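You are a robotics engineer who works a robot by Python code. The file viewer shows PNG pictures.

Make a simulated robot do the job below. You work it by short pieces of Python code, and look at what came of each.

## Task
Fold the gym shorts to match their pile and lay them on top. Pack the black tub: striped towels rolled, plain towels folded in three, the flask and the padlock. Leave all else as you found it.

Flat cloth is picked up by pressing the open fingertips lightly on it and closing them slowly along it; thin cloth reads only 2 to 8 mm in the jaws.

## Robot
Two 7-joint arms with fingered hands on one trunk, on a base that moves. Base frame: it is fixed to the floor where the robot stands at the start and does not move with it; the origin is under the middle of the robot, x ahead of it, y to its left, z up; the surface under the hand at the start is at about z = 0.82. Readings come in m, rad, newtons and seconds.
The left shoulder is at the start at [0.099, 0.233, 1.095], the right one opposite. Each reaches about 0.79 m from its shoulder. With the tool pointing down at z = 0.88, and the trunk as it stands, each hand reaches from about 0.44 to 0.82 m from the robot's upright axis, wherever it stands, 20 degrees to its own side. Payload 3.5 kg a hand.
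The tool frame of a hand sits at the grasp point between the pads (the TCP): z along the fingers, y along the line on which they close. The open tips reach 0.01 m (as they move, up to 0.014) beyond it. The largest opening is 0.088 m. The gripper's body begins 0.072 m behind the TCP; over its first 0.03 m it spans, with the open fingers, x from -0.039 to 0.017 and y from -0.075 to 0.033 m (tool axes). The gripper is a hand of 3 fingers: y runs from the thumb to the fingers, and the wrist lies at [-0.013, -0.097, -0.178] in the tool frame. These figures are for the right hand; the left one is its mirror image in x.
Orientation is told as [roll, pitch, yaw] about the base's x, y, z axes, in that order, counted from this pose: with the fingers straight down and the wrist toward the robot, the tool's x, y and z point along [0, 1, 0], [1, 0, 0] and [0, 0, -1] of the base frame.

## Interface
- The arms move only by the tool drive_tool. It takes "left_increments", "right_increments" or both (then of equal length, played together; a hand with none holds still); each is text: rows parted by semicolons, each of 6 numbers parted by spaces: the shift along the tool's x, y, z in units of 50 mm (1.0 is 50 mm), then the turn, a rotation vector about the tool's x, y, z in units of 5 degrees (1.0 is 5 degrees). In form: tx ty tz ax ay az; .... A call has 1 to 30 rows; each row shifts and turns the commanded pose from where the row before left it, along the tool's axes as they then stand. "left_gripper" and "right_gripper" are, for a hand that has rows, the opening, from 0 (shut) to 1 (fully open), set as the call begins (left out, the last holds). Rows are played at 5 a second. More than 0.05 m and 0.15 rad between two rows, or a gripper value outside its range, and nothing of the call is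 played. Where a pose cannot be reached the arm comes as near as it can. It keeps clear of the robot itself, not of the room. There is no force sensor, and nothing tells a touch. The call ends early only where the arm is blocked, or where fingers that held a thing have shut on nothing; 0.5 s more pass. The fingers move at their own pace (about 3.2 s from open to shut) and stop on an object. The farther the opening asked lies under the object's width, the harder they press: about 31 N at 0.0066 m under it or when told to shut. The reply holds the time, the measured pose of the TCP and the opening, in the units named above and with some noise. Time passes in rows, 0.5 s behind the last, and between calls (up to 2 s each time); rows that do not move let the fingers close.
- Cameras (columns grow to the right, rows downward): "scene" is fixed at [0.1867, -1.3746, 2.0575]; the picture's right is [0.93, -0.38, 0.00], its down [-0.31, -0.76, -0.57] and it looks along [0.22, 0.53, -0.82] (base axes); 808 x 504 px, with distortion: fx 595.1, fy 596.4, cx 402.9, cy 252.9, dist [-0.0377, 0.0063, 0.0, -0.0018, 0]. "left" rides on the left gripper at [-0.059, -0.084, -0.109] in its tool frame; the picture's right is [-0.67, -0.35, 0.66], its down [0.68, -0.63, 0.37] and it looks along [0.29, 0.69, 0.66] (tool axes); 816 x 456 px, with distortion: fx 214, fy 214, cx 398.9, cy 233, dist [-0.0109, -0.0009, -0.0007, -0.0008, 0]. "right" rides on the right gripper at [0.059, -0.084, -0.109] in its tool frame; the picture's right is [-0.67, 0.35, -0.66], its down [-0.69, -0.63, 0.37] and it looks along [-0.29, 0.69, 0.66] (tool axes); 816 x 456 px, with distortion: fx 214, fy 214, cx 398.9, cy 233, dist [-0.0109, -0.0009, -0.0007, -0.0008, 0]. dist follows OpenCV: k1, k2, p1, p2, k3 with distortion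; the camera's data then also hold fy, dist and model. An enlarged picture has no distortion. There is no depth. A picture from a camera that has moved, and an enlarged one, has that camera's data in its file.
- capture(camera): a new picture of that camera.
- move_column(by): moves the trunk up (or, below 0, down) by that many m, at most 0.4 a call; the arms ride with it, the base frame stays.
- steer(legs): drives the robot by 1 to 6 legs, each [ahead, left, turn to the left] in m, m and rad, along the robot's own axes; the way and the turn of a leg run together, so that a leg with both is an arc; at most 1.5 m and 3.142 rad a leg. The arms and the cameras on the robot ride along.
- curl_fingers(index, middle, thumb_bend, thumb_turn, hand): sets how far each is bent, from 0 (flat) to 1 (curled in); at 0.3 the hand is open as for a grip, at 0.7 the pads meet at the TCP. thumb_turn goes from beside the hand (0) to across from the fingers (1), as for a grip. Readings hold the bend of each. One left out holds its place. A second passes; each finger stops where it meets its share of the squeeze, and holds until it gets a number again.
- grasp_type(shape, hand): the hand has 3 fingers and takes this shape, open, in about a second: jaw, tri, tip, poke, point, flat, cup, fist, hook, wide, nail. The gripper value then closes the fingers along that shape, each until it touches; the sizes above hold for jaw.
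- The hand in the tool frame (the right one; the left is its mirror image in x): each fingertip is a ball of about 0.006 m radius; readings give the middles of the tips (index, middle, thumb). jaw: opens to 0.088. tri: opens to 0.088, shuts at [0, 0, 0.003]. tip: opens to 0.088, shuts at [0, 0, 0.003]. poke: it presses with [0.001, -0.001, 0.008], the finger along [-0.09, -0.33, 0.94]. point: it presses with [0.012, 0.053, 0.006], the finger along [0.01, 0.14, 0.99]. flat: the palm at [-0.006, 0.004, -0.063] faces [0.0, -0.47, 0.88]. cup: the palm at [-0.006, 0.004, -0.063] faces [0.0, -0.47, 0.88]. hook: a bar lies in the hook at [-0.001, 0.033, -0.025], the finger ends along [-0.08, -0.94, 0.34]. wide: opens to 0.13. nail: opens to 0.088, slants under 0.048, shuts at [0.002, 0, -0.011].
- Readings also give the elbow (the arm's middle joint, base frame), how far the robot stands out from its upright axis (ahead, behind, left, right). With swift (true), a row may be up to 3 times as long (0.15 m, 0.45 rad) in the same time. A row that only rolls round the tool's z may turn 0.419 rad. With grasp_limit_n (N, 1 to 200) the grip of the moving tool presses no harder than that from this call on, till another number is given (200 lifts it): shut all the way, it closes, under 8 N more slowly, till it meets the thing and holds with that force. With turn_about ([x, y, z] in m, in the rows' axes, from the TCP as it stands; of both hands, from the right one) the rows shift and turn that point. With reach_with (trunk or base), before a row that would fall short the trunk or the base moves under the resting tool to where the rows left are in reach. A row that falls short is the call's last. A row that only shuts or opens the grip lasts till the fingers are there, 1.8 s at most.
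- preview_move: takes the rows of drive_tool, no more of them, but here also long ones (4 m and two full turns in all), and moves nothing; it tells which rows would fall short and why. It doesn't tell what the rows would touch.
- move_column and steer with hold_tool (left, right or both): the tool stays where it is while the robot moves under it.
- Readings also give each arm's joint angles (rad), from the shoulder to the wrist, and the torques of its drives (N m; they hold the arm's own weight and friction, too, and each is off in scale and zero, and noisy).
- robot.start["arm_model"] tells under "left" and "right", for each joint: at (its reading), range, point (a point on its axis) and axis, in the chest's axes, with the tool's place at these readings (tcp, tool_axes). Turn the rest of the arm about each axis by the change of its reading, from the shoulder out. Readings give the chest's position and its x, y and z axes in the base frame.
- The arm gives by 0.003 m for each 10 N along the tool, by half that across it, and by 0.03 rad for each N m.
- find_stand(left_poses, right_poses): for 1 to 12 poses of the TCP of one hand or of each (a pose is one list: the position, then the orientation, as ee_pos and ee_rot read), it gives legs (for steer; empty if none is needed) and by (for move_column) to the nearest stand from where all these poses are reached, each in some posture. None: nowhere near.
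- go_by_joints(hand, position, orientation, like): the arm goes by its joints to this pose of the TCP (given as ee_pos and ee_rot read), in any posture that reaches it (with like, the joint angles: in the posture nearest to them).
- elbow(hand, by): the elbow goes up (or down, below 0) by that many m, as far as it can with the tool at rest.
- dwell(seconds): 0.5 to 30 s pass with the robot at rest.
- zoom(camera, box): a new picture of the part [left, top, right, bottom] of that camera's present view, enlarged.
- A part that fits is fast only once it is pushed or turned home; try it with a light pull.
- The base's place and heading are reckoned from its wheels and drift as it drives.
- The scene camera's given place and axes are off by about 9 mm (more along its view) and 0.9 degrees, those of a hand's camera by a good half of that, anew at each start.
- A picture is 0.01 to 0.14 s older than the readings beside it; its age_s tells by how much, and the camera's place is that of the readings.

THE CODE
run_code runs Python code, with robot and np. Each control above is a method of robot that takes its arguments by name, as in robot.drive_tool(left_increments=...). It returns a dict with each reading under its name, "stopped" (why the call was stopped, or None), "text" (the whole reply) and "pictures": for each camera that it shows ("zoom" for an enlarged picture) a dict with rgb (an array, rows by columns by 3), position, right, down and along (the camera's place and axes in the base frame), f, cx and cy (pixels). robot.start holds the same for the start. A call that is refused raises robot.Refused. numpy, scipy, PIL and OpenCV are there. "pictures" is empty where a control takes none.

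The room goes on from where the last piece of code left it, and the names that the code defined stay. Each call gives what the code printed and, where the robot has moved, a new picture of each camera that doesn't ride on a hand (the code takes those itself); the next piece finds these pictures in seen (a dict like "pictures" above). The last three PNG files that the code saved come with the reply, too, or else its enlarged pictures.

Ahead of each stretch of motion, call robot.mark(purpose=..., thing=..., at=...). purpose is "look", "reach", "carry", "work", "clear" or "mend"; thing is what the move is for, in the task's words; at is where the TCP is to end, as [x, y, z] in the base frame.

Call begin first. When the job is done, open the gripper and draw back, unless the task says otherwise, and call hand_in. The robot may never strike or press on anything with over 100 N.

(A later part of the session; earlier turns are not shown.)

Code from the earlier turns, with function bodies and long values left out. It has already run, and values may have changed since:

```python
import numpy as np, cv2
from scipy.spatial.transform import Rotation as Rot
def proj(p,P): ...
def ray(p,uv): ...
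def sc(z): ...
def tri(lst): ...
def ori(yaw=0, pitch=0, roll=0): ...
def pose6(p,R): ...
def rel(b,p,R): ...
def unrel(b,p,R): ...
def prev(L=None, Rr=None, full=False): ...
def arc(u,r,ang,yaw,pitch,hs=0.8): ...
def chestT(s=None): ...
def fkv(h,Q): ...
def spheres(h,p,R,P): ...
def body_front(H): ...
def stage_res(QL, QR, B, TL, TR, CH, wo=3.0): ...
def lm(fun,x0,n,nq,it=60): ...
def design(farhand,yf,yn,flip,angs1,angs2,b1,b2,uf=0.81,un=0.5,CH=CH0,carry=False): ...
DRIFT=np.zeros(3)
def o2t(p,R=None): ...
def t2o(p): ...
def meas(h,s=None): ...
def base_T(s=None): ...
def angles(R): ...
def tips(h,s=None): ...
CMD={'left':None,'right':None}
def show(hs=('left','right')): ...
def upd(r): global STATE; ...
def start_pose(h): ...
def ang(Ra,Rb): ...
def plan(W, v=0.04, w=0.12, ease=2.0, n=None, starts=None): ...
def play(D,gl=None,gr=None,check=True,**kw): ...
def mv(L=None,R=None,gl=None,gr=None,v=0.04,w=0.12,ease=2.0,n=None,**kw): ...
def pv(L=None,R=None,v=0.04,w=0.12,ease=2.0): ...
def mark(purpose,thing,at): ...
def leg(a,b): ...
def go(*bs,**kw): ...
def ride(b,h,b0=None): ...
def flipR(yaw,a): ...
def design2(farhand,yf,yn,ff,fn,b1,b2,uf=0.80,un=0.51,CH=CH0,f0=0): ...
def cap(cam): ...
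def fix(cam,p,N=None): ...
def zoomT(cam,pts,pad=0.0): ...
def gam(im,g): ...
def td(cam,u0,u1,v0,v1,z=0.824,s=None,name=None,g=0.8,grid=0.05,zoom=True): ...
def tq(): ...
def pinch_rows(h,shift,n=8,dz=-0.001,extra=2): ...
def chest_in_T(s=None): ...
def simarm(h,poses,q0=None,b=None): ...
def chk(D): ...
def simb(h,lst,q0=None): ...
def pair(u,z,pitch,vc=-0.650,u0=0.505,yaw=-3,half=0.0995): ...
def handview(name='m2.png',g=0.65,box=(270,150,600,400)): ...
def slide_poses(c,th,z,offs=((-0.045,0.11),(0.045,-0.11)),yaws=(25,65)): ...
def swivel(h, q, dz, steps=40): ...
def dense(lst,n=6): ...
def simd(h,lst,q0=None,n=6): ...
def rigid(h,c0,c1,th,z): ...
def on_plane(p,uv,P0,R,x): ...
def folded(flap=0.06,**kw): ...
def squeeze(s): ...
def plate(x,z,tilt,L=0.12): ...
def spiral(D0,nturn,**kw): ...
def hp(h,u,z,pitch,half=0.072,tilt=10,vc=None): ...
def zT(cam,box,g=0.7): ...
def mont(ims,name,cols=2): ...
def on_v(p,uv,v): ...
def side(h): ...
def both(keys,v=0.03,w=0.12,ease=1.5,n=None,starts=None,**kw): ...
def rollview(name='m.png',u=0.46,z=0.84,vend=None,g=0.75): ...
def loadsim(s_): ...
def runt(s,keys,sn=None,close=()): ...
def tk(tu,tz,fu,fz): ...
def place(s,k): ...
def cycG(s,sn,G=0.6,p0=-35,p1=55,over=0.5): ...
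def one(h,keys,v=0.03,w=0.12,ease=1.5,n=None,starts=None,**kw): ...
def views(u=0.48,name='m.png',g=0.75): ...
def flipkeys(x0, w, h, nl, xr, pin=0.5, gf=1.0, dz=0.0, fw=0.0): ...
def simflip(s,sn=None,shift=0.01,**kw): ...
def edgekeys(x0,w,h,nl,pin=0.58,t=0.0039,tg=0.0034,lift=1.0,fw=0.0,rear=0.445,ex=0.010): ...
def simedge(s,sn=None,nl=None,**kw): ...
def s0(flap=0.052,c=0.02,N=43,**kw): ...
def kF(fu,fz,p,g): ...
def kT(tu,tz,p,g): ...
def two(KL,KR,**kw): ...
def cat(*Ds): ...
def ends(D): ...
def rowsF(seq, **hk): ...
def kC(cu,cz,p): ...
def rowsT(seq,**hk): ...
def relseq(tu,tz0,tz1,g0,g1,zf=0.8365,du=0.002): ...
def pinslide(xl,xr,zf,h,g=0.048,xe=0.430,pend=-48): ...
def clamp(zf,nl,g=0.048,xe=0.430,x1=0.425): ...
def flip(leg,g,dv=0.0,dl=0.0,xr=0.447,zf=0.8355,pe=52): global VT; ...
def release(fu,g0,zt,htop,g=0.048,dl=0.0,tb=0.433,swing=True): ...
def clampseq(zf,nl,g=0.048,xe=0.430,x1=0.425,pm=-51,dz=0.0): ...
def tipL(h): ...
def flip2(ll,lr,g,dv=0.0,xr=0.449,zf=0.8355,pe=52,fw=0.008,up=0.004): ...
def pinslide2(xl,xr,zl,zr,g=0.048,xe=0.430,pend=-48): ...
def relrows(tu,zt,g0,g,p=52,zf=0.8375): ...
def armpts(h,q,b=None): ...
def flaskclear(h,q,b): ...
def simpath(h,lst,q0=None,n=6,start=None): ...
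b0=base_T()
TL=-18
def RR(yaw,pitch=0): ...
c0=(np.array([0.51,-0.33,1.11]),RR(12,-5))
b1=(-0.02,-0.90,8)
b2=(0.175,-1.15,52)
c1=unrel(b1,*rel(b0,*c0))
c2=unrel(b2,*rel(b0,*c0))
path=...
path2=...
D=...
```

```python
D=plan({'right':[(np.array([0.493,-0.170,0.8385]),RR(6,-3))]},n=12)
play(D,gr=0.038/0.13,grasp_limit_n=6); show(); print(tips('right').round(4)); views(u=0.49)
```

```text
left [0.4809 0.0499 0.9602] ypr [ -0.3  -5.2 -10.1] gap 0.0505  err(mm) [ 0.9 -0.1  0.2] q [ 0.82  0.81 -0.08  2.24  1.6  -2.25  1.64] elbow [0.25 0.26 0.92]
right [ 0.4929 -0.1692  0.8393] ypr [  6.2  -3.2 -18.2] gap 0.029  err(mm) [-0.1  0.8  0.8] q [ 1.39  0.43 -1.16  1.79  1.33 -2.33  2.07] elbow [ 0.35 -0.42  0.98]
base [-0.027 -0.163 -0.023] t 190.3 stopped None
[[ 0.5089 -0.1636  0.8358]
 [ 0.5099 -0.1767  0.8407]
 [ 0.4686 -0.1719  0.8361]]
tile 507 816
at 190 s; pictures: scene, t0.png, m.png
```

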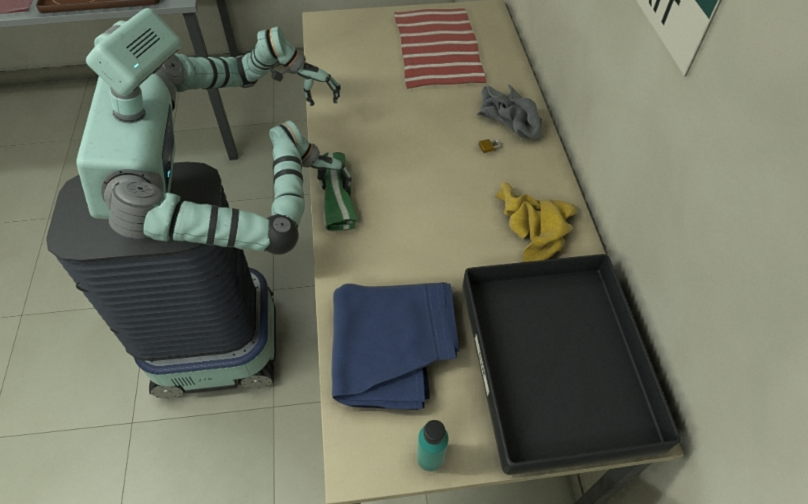

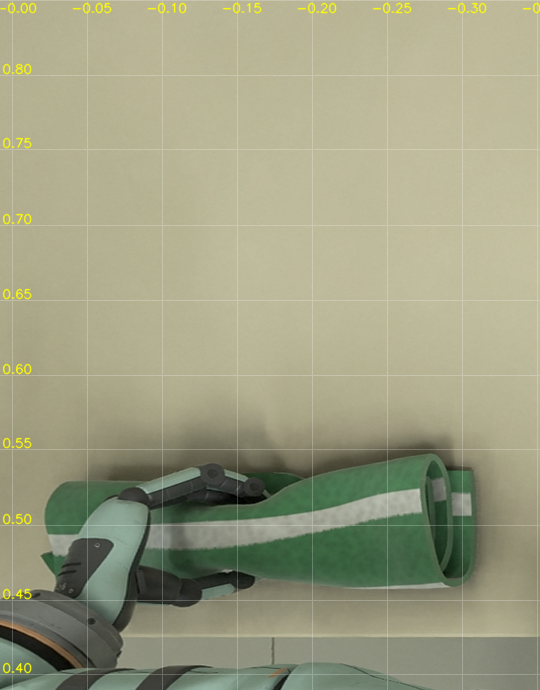

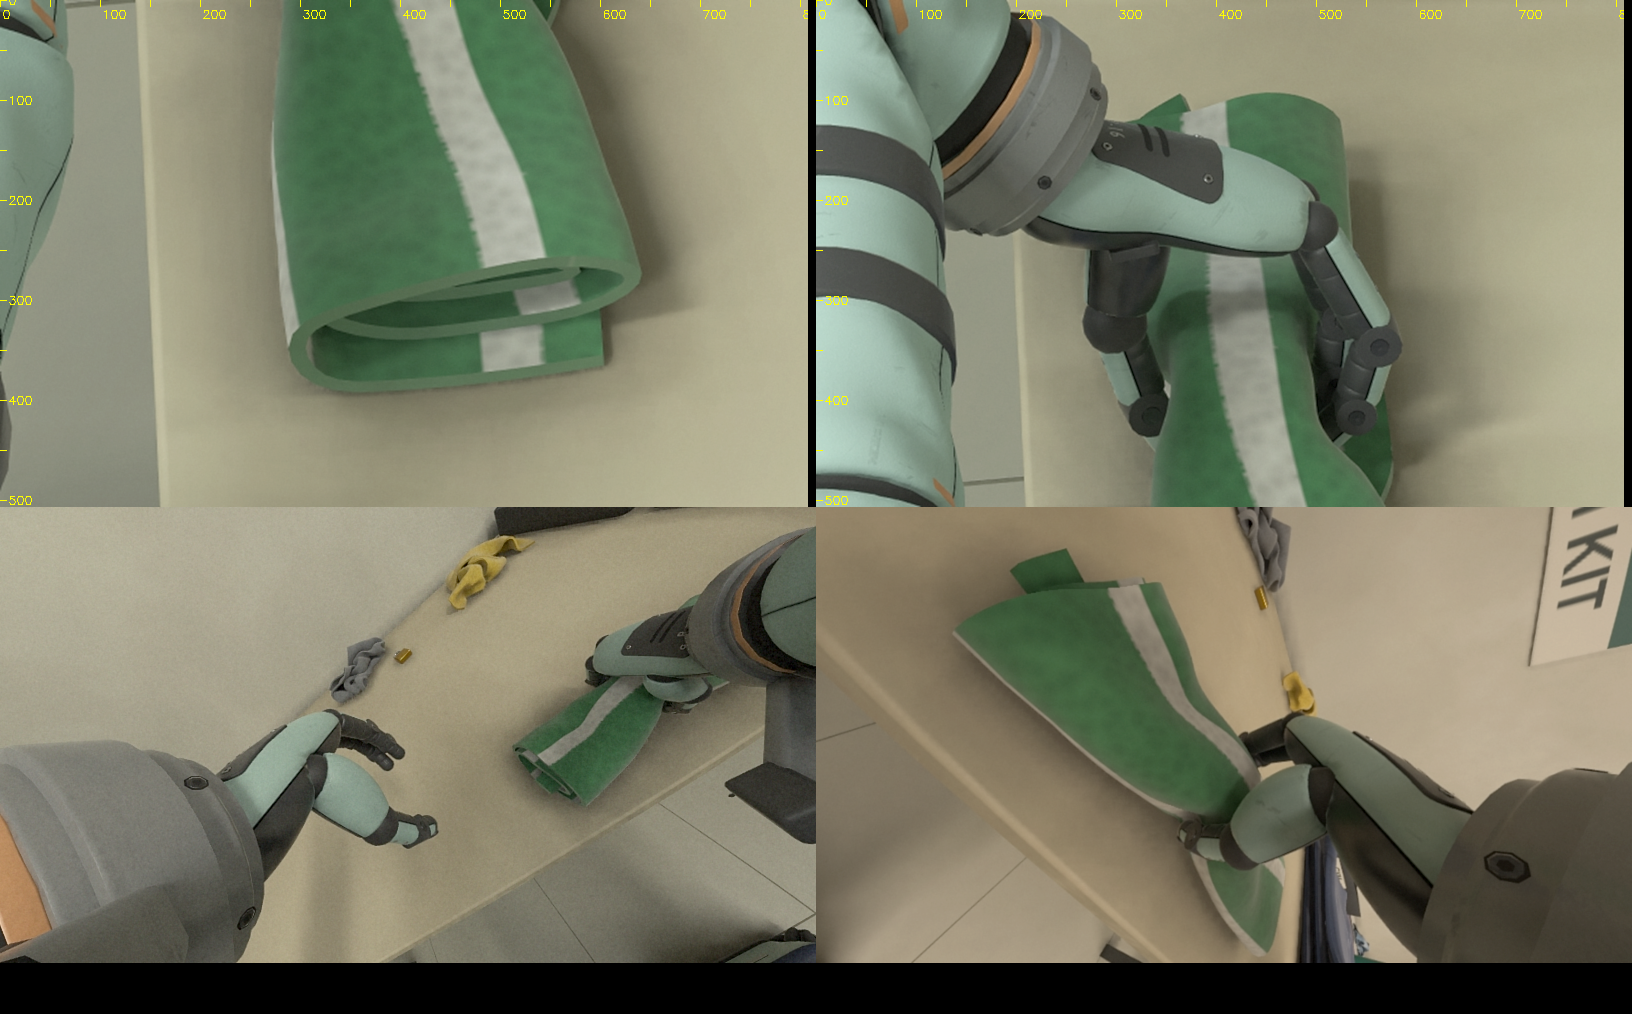

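```python
mark('carry','green striped towel',[0.945,-0.91,0.845])
D=plan({'right':[(np.array([0.493,-0.172,0.90]),RR(6,-6)),(np.array([0.495,-0.185,0.96]),RR(7,-8))]},v=0.022,w=0.12,ease=1.5)
play(D); show()
p=cap('scene'); c=proj(p,[0.495,-0.2,0.93])[0]
Z1,a=zT('scene',[int(c[0]-70),int(c[1]-50),int(c[0]+80),int(c[1]+50)],0.75)
c=proj(p,[0.495,-0.3,0.93])[0]; Z2,b=zT('scene',[int(c[0]-40),int(c[1]-28),int(c[0]+40),int(c[1]+28)],0.75)
mont([a,b,gam(cap('left')['rgb'],.75),gam(cap('right')['rgb'],.75)],'m.png')
```

```text
left [0.4809 0.0498 0.9602] ypr [ -0.3  -5.2 -10. ] gap 0.0505  err(mm) [ 0.9 -0.2  0.2] q [ 0.82  0.8  -0.08  2.24  1.6  -2.25  1.64] elbow [0.24 0.26 0.92]
right [ 0.4952 -0.1844  0.961 ] ypr [  7.   -7.6 -18.3] gap 0.0281  err(mm) [0.2 0.6 1. ] q [ 1.65  0.57 -1.1   1.92  1.69 -2.49  2.22] elbow [ 0.37 -0.44  1.08]
base [-0.027 -0.163 -0.023] t 192.3 stopped None
tile 507 816
at 193 s; pictures: scene, m.png
```

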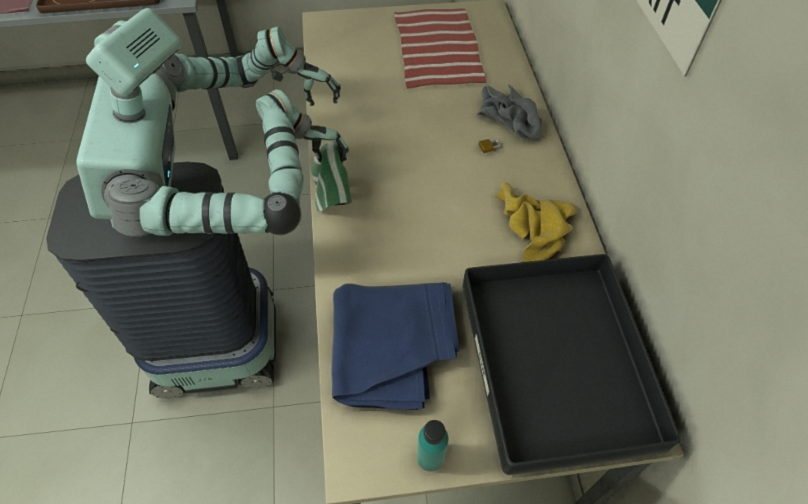

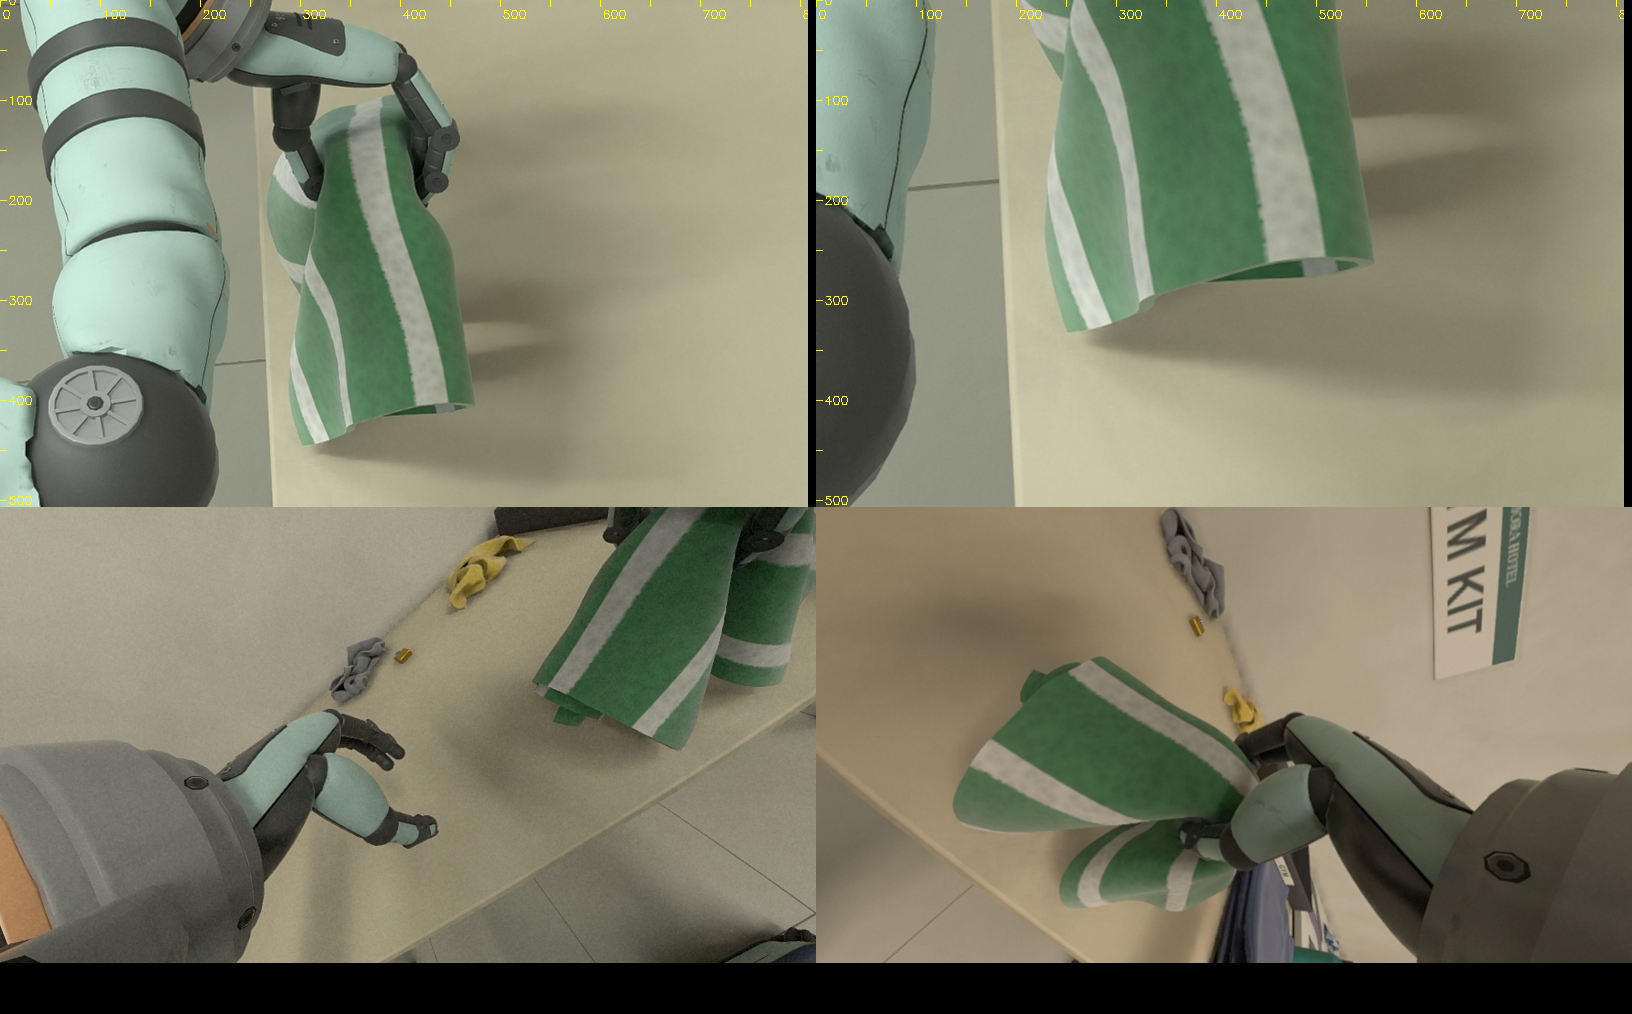

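```python
PL=cap('left'); PR=cap('right')
ZL,a=zT('left',[500,0,816,260],0.7); ZR,b=zT('right',[110,120,520,420],0.7)
mont([a,b],'m.png')
print(tri([(PL,[683,243]),(PR,[140,300])]))
print(tri([(PL,[533,177]),(PR,[283,150])]))
print(tri([(PL,[553,215]),(PR,[207,192])]))
print(on_v(Z2,[[252,330],[556,262],[330,300]],-0.29).round(3))
print(on_v(Z1,[[270,215],[300,265]],-0.20).round(3))
```

```text
tile 453 816
(array([ 0.4299, -0.1171,  0.8732]), [0.0014, 0.0014])
(array([ 0.5122, -0.0795,  0.9271]), [0.0007, 0.0007])
(array([ 0.4934, -0.0815,  0.8794]), [0.0066, 0.0066])
[[ 0.448 -0.29   0.895]
 [ 0.534 -0.29   0.913]
 [ 0.471 -0.29   0.905]]
[[ 0.443 -0.2    0.966]
 [ 0.453 -0.2    0.929]]
at 194 s; pictures: m.png
```

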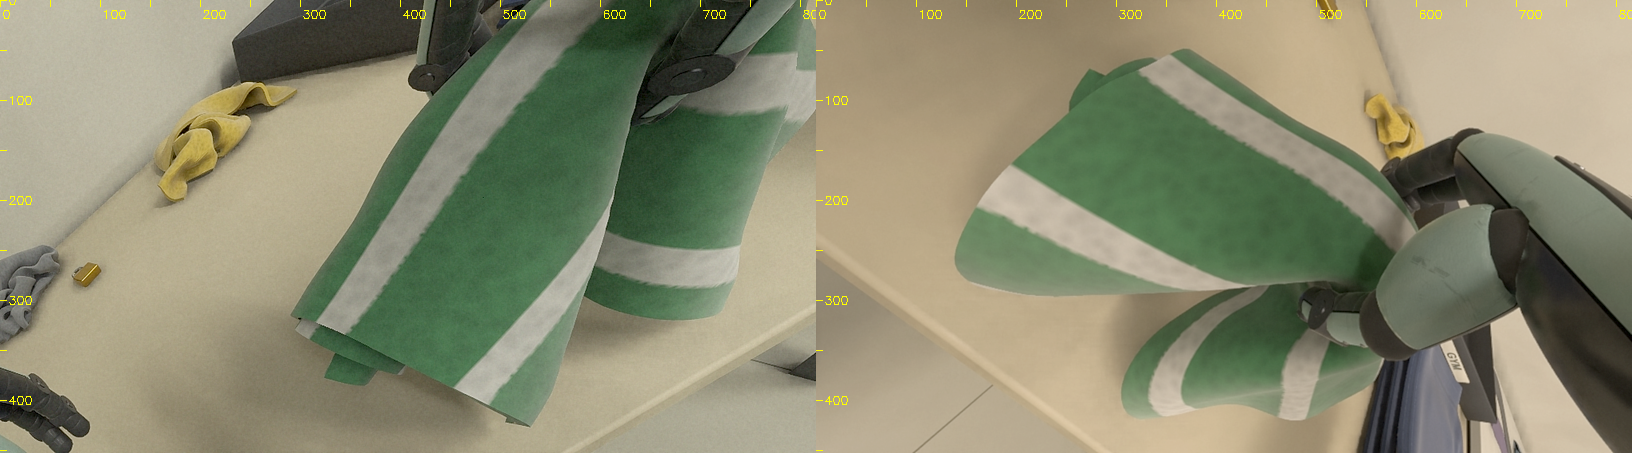

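```python
c0=(np.array([0.51,-0.31,1.13]),RR(10,-10))
D=plan({'right':[c0]},v=0.035,w=0.12,ease=2); chk(D); play(D)
b2=(0.172,-1.15,52); go(b2); show()
mont([gam(cap('left')['rgb'],.7),gam(cap('right')['rgb'],.7)],'m.png')
```

```text
right n 9 ikerr 0.000 low elbow [ 0.37 -0.44  1.07] low wrist [ 0.37 -0.16  1.12] low cam [ 0.39 -0.11  1.04] end q [ 1.73  0.96 -0.73  1.95  1.95 -2.48  1.81] end elbow [ 0.33 -0.54  1.15]
every row is in reach
STOPPED: stopped in leg 1: the robot was blocked (the scanner: something stands in the base's way); the commanded pose is now the measured one
left [ 0.3212 -0.6117  0.9604] ypr [ 49.8  -5.2 -10. ] gap 0.0505  q [ 0.82  0.81 -0.08  2.24  1.6  -2.25  1.64] elbow [ 0.01 -0.66  0.92]
right [ 0.6145 -0.8191  1.1297] ypr [ 60.4  -9.8 -17.9] gap 0.0281  q [ 1.79  0.99 -0.79  1.96  1.95 -2.4   1.79] elbow [ 0.68 -1.11  1.16]
base [ 0.157 -1.138 50.049] t 206.2 stopped stopped in leg 1: the robot was blocked (the scanner: something stands in the base's way); the commanded pose is now the measured one
tile 456 816
at 206 s; pictures: scene, m.png
```

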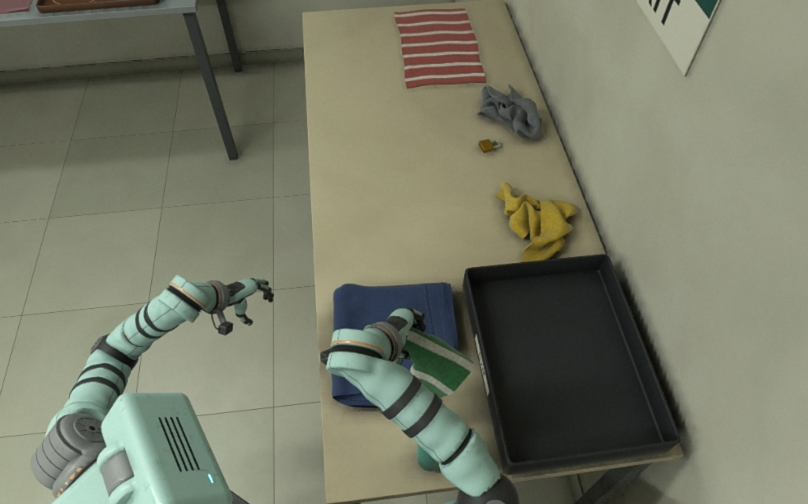

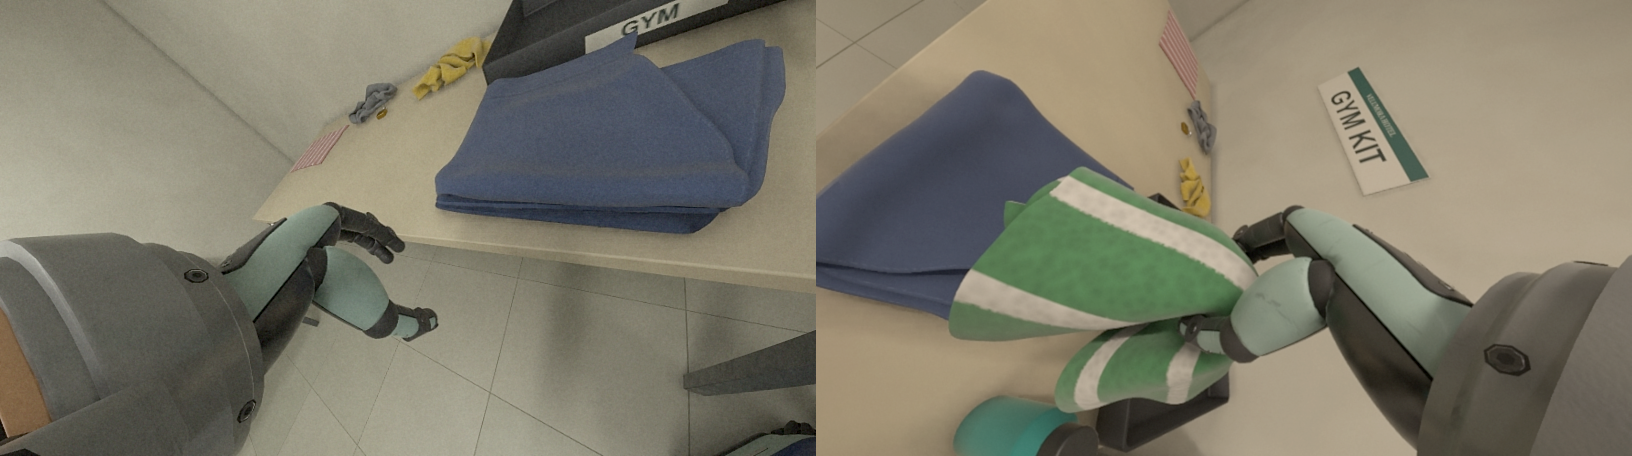

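```python
print(DRIFT)
def overlay(cam,box,pts,g=0.7):
    Z,im=zT(cam,box,g); im=np.ascontiguousarray(im)
    for q in proj(Z,np.array(pts)): cv2.drawMarker(im,(int(round(q[0])),int(round(q[1]))),(255,0,0),cv2.MARKER_CROSS,12,1)
    return Z,im
p=cap('scene'); c=proj(p,tips('left').mean(0))[0]
Z1,a=overlay('scene',[int(c[0]-45),int(c[1]-32),int(c[0]+45),int(c[1]+28)],tips('left'))
c=proj(p,tips('right').mean(0))[0]
Z2,b=overlay('scene',[int(c[0]-45),int(c[1]-32),int(c[0]+45),int(c[1]+28)],tips('right'))
ed=[[0.424,v,0.82] for v in np.arange(-0.95,0.71,0.05)]+[[0.424,0.705,0.82],[0.787,-0.50,0.888],[0.95,-0.04,0.83]]
Z3,c_=overlay('left',[230,0,816,330],ed)
Z4,d_=overlay('right',[100,150,500,456],[[0.644,-0.917,0.995],[0.644,-0.917,0.82],[0.787,-0.97,0.888],[1.143,-0.97,0.888],[0.787,-0.5,0.888]])
mont([a,b,c_,d_],'m.png')
```

```text
[-0.003   0.0135  0.    ]
tile 507 816
at 209 s; pictures: m.png
```

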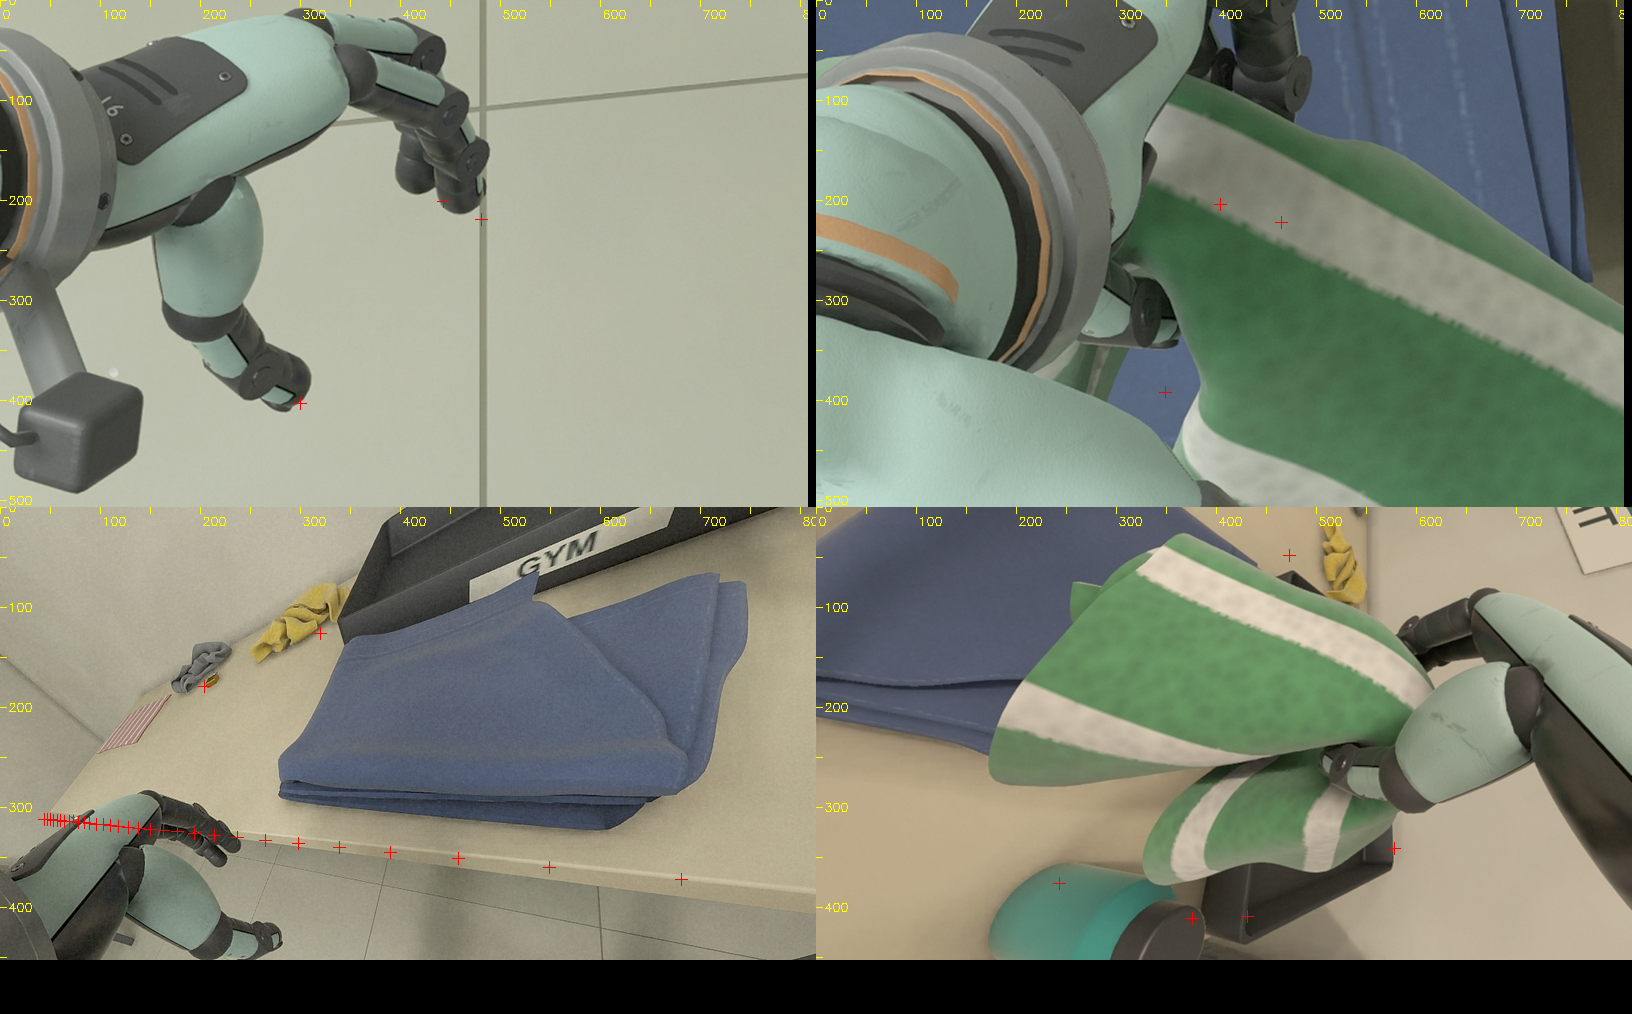

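```python
from scipy.optimize import least_squares
def fitdrift(obs,apply=True,w_th=0.02):
    # obs: ('see',cam,pixel,worldpoint) for hand cameras, ('rob',scenecam,pixel,robotpoint); ('line',cam,pixel,(P,Q))
    c=np.r_[base_T()[:2],0]
    def T(x,P): return Rot.from_euler('z',x[2]).apply(np.asarray(P,float)-c)+c+[x[0],x[1],0]
    def res(x):
        r=[]
        for kind,cam,px,P in obs:
            o,d=ray(cam,px); d=d[0]/np.linalg.norm(d[0])
            if kind=='rob': P=T(x,P)
            else: o=T(x,o); d=Rot.from_euler('z',x[2]).apply(d)
            if kind=='line':
                A,B=np.array(P,float); n=np.cross(B-A,d); r.append([(A-o)@n/np.linalg.norm(n)])
            else:
                e=np.cross(np.array(P)-o,d); r.append(e/max(1,np.linalg.norm(np.array(P)-o)/0.4 if kind=='see' else 1))
        return np.r_[np.concatenate(r),x[2]*w_th]
    s=least_squares(res,np.zeros(3),loss='soft_l1',f_scale=0.003); x=s.x
    print('drift mm',(x[:2]*1000).round(1),'deg',np.degrees(x[2]).round(2),'res mm',(res(x)*1000).round(1))
    if apply:
        want=T(x,c); DRIFT[2]+=x[2]; now=base_T(); DRIFT[:2]+=want[:2]-now[:2]; CMD['left']=CMD['right']=None; print(DRIFT,base_T())
    return x
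td('scene',0.72,1.2,-1.02,-0.42,z=0.888,s=1700,g=0.55,name='t0.png')
```

```text
at 211 s; pictures: t0.png
```

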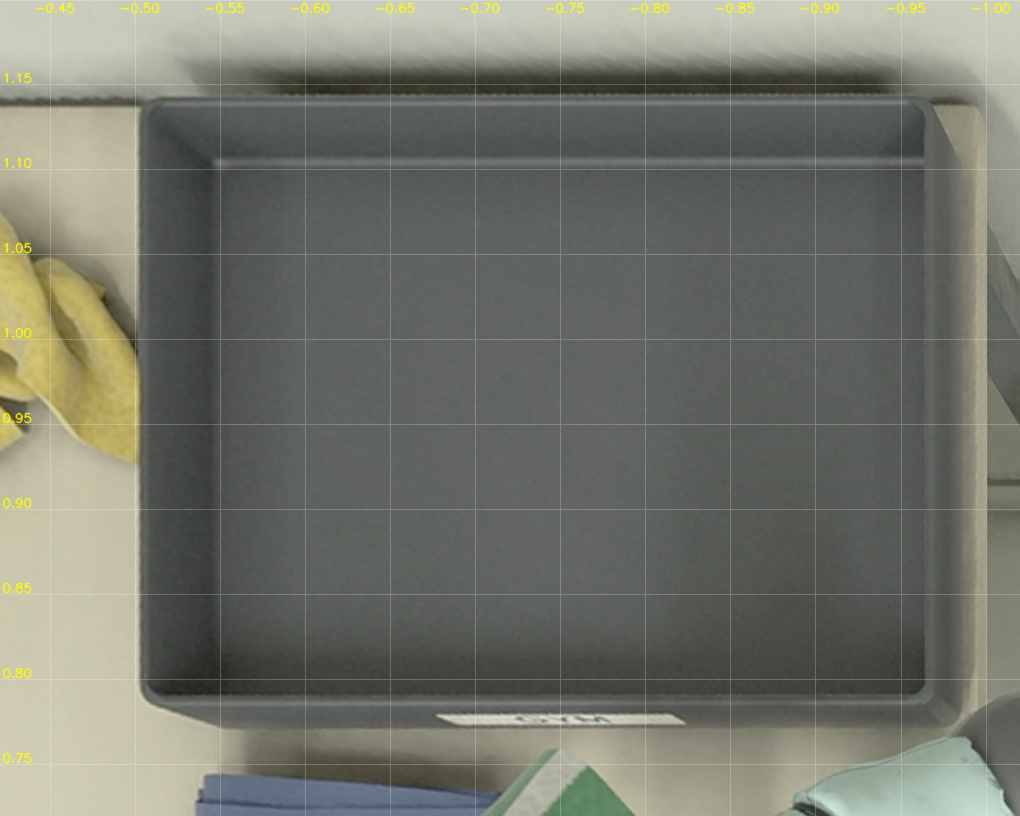

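```python
ZA,a=zT('right',[270,360,430,450],0.55); ZB,b=zT('left',[440,10,600,100],0.55); ZC,c_=zT('right',[290,160,410,228],0.55); ZD,d_=zT('left',[400,200,816,320],0.8)
mont([a,b,c_,d_],'m.png')
```

```text
tile 453 816
at 213 s; pictures: m.png
```

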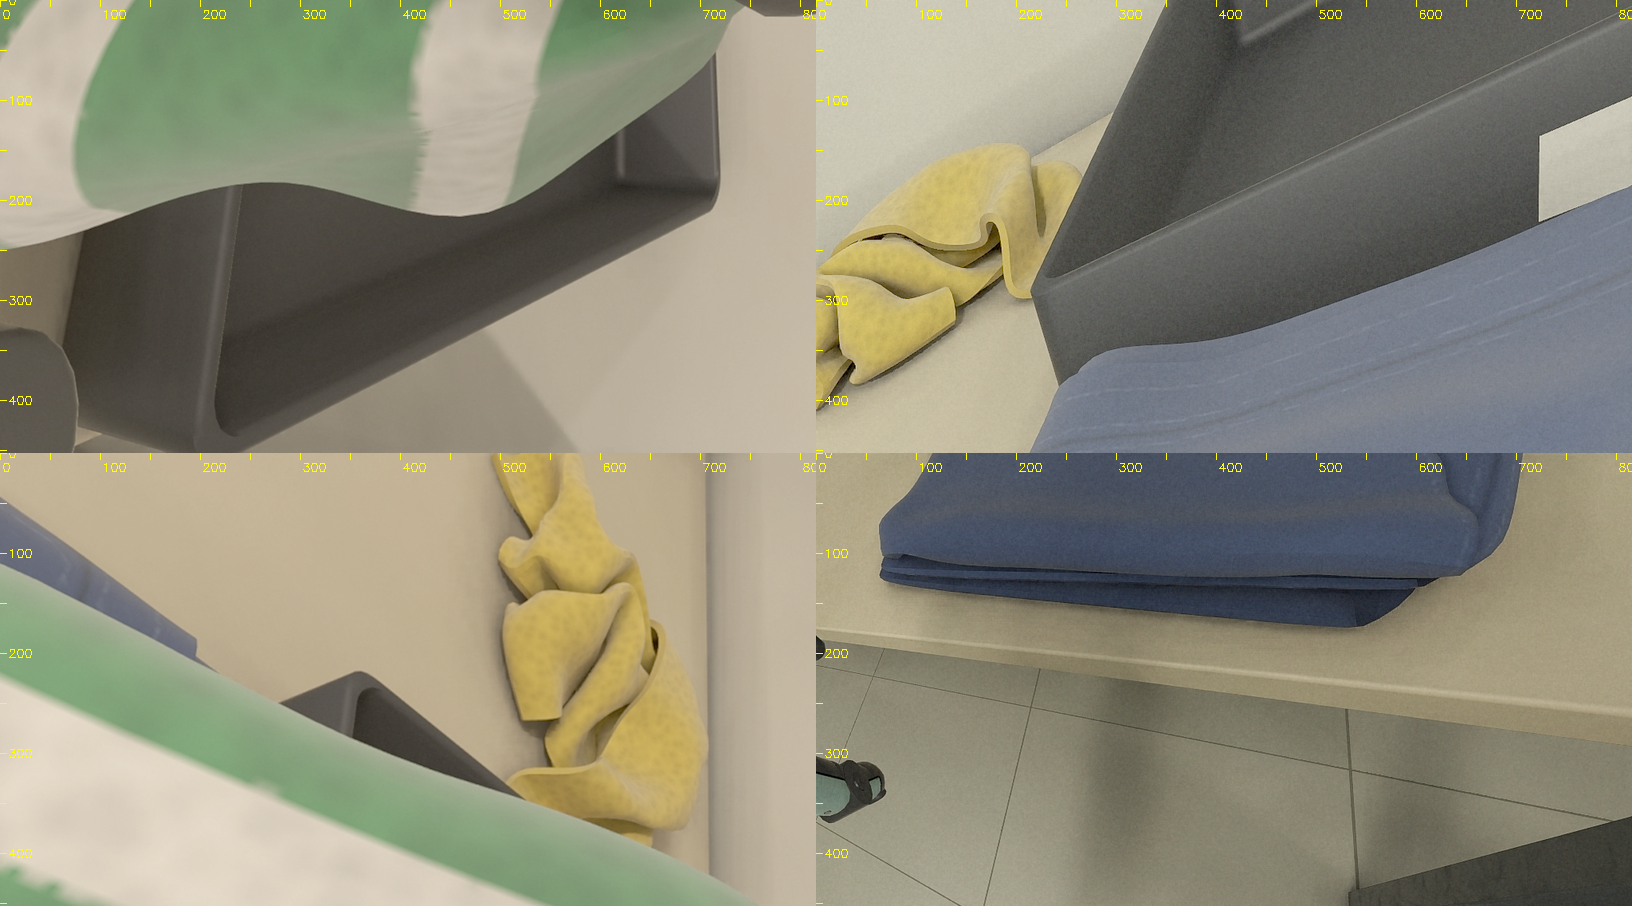

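```python
tl=tips('left'); EDGE=([0.4255,-1,0.819],[0.4255,1,0.819])
obs=[('see',ZA,[226,430],[0.795,-0.960,0.888]),('see',ZA,[714,203],[1.139,-0.966,0.888]),('see',ZB,[231,279],[0.795,-0.511,0.888]),('see',ZC,[368,237],[0.795,-0.511,0.888]),
('line',ZD,[100,187],EDGE),('line',ZD,[800,259],EDGE),('rob',Z1,[460,192],tl[0]),('rob',Z1,[417,173],tl[1]),('rob',Z1,[288,388],tl[2])]
print(proj(Z1,tl).round()); x=fitdrift(obs,apply=False)
```

```text
[[481. 219.]
 [443. 201.]
 [300. 403.]]
drift mm [11.   3.1] deg 1.72 res mm [-2.1 -2.  -1.2 -0.2  0.7 -0.6  0.8 -1.2  0.8  1.5 -0.6  0.9 -1.2  1.   0.2 -0.2 -0.2  1.   0.8  0.3 -2.1 -1.  -0.1  0.6]
at 213 s; pictures: none, as the robot has not moved
```

```python
fitdrift(obs)
def RP(yaw,pitch=0): return Rot.from_euler('z',yaw,degrees=True).as_matrix()@Rot.from_euler('y',pitch,degrees=True).as_matrix()@ori(0,0,TL)
A=[(np.array([0.78,-0.795,1.11]),RP(76,-14)),(np.array([0.925,-0.795,1.03]),RP(88,-18)),(np.array([0.948,-0.795,0.965]),RP(90,-20))]
D1=plan({'right':A},v=0.035,w=0.1,ease=2.5)
B=[(np.array([0.948,v,z]),RP(90,p)) for v,z,p in ((-0.802,0.940,-20),(-0.835,0.918,-18),(-0.868,0.895,-13),(-0.893,0.870,-5),(-0.905,0.846,2))]
D2=plan({'right':B},v=0.011,w=0.1,ease=2,starts=ends(D1))
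def chkf(D,h='right'):
    o=simarm(h,D[h]); print('flask clearance',np.round([flaskclear(h,e[0],None) for e in o[::3]],2))
chk(cat(D1,D2)); chkf(cat(D1,D2))
```

```text
drift mm [11.   3.1] deg 1.72 res mm [-2.1 -2.  -1.2 -0.2  0.7 -0.6  0.8 -1.2  0.8  1.5 -0.6  0.9 -1.2  1.   0.2 -0.2 -0.2  1.   0.8  0.3 -2.1 -1.  -0.1  0.6]
[-0.0265  0.0113  0.03  ] [ 0.1683 -1.1349 51.77  ]
right n 32 ikerr 0.000 low elbow [ 0.69 -1.17  0.96] low wrist [ 0.91 -1.    1.02] low cam [ 0.86 -0.99  0.93] end q [ 0.93  0.91 -0.06  1.02  1.46 -1.44 -0.5 ] end elbow [ 0.69 -1.18  0.97]
every row is in reach
flask clearance [0.16 0.13 0.12 0.12 0.11 0.11 0.12 0.14 0.15 0.16 0.15]
at 215 s; pictures: scene
```

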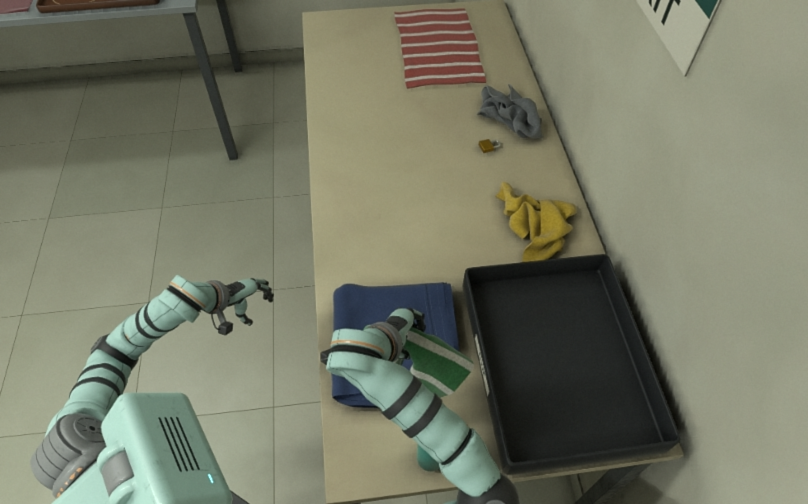

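```python
mark('carry','green striped towel',[0.948,-0.905,0.846])
play(D1); show()
def tubview(name='m.png',g=0.6,c=(0.95,-0.8,0.87),hs=(95,62)):
    p=cap('scene'); c=proj(p,list(c))[0]
    Z,a=zT('scene',[int(c[0]-hs[0]),int(c[1]-hs[1]),int(min(807,c[0]+hs[0])),int(min(503,c[1]+hs[1]))],g)
    mont([a,gam(cap('right')['rgb'],g),gam(cap('left')['rgb'],g)],name); return Z
Z=tubview()
```

```text
left [ 0.3169 -0.6044  0.9605] ypr [ 51.5  -5.2 -10. ] gap 0.0505  q [ 0.82  0.8  -0.08  2.24  1.6  -2.25  1.64] elbow [ 0.01 -0.66  0.92]
right [ 0.9487 -0.7957  0.9655] ypr [ 90.1 -19.8 -18.2] gap 0.0281  err(mm) [ 0.7 -0.7  0.5] q [ 1.18  0.84 -0.04  0.9   1.51 -1.24 -0.55] elbow [ 0.69 -1.12  1.01]
base [ 0.168 -1.135 51.77 ] t 218.7 stopped None
tile 507 816
at 219 s; pictures: scene, m.png
```

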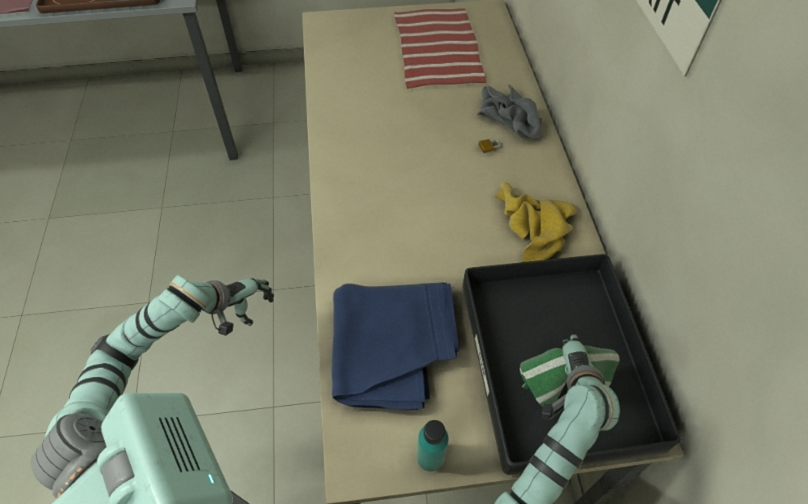

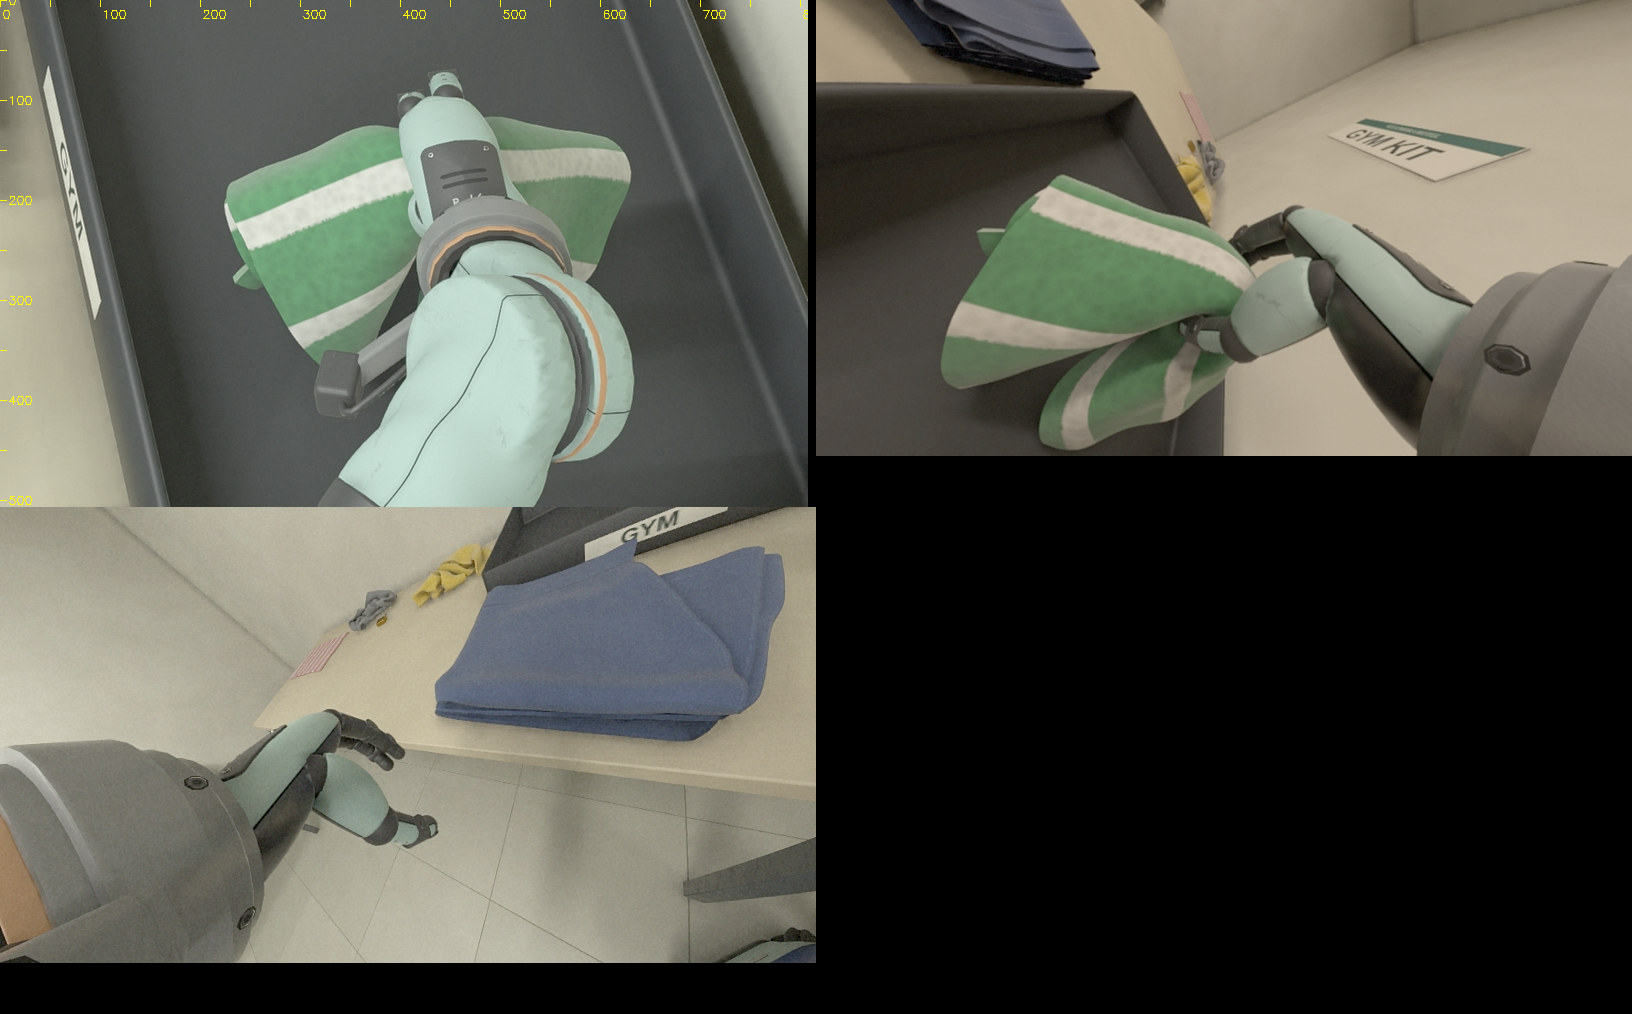

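```python
n=len(D2['right']); k=int(n*0.62); print(n,D2['right'][k-1][0])
play({'right':D2['right'][:k]}); show(); Z=tubview(c=(0.95,-0.85,0.87))
```

```text
18 [ 0.948  -0.8674  0.8955]
left [ 0.317  -0.6046  0.9606] ypr [ 51.5  -5.2 -10. ] gap 0.0505  q [ 0.82  0.8  -0.08  2.24  1.6  -2.25  1.64] elbow [ 0.01 -0.66  0.92]
right [ 0.9478 -0.8683  0.8961] ypr [ 89.9 -13.  -17.7] gap 0.0281  err(mm) [-0.2 -1.   0.6] q [ 0.93  0.92  0.    1.08  1.56 -1.29 -0.53] elbow [ 0.69 -1.18  0.97]
base [ 0.168 -1.135 51.77 ] t 221.7 stopped None
tile 507 816
at 222 s; pictures: scene, m.png
```

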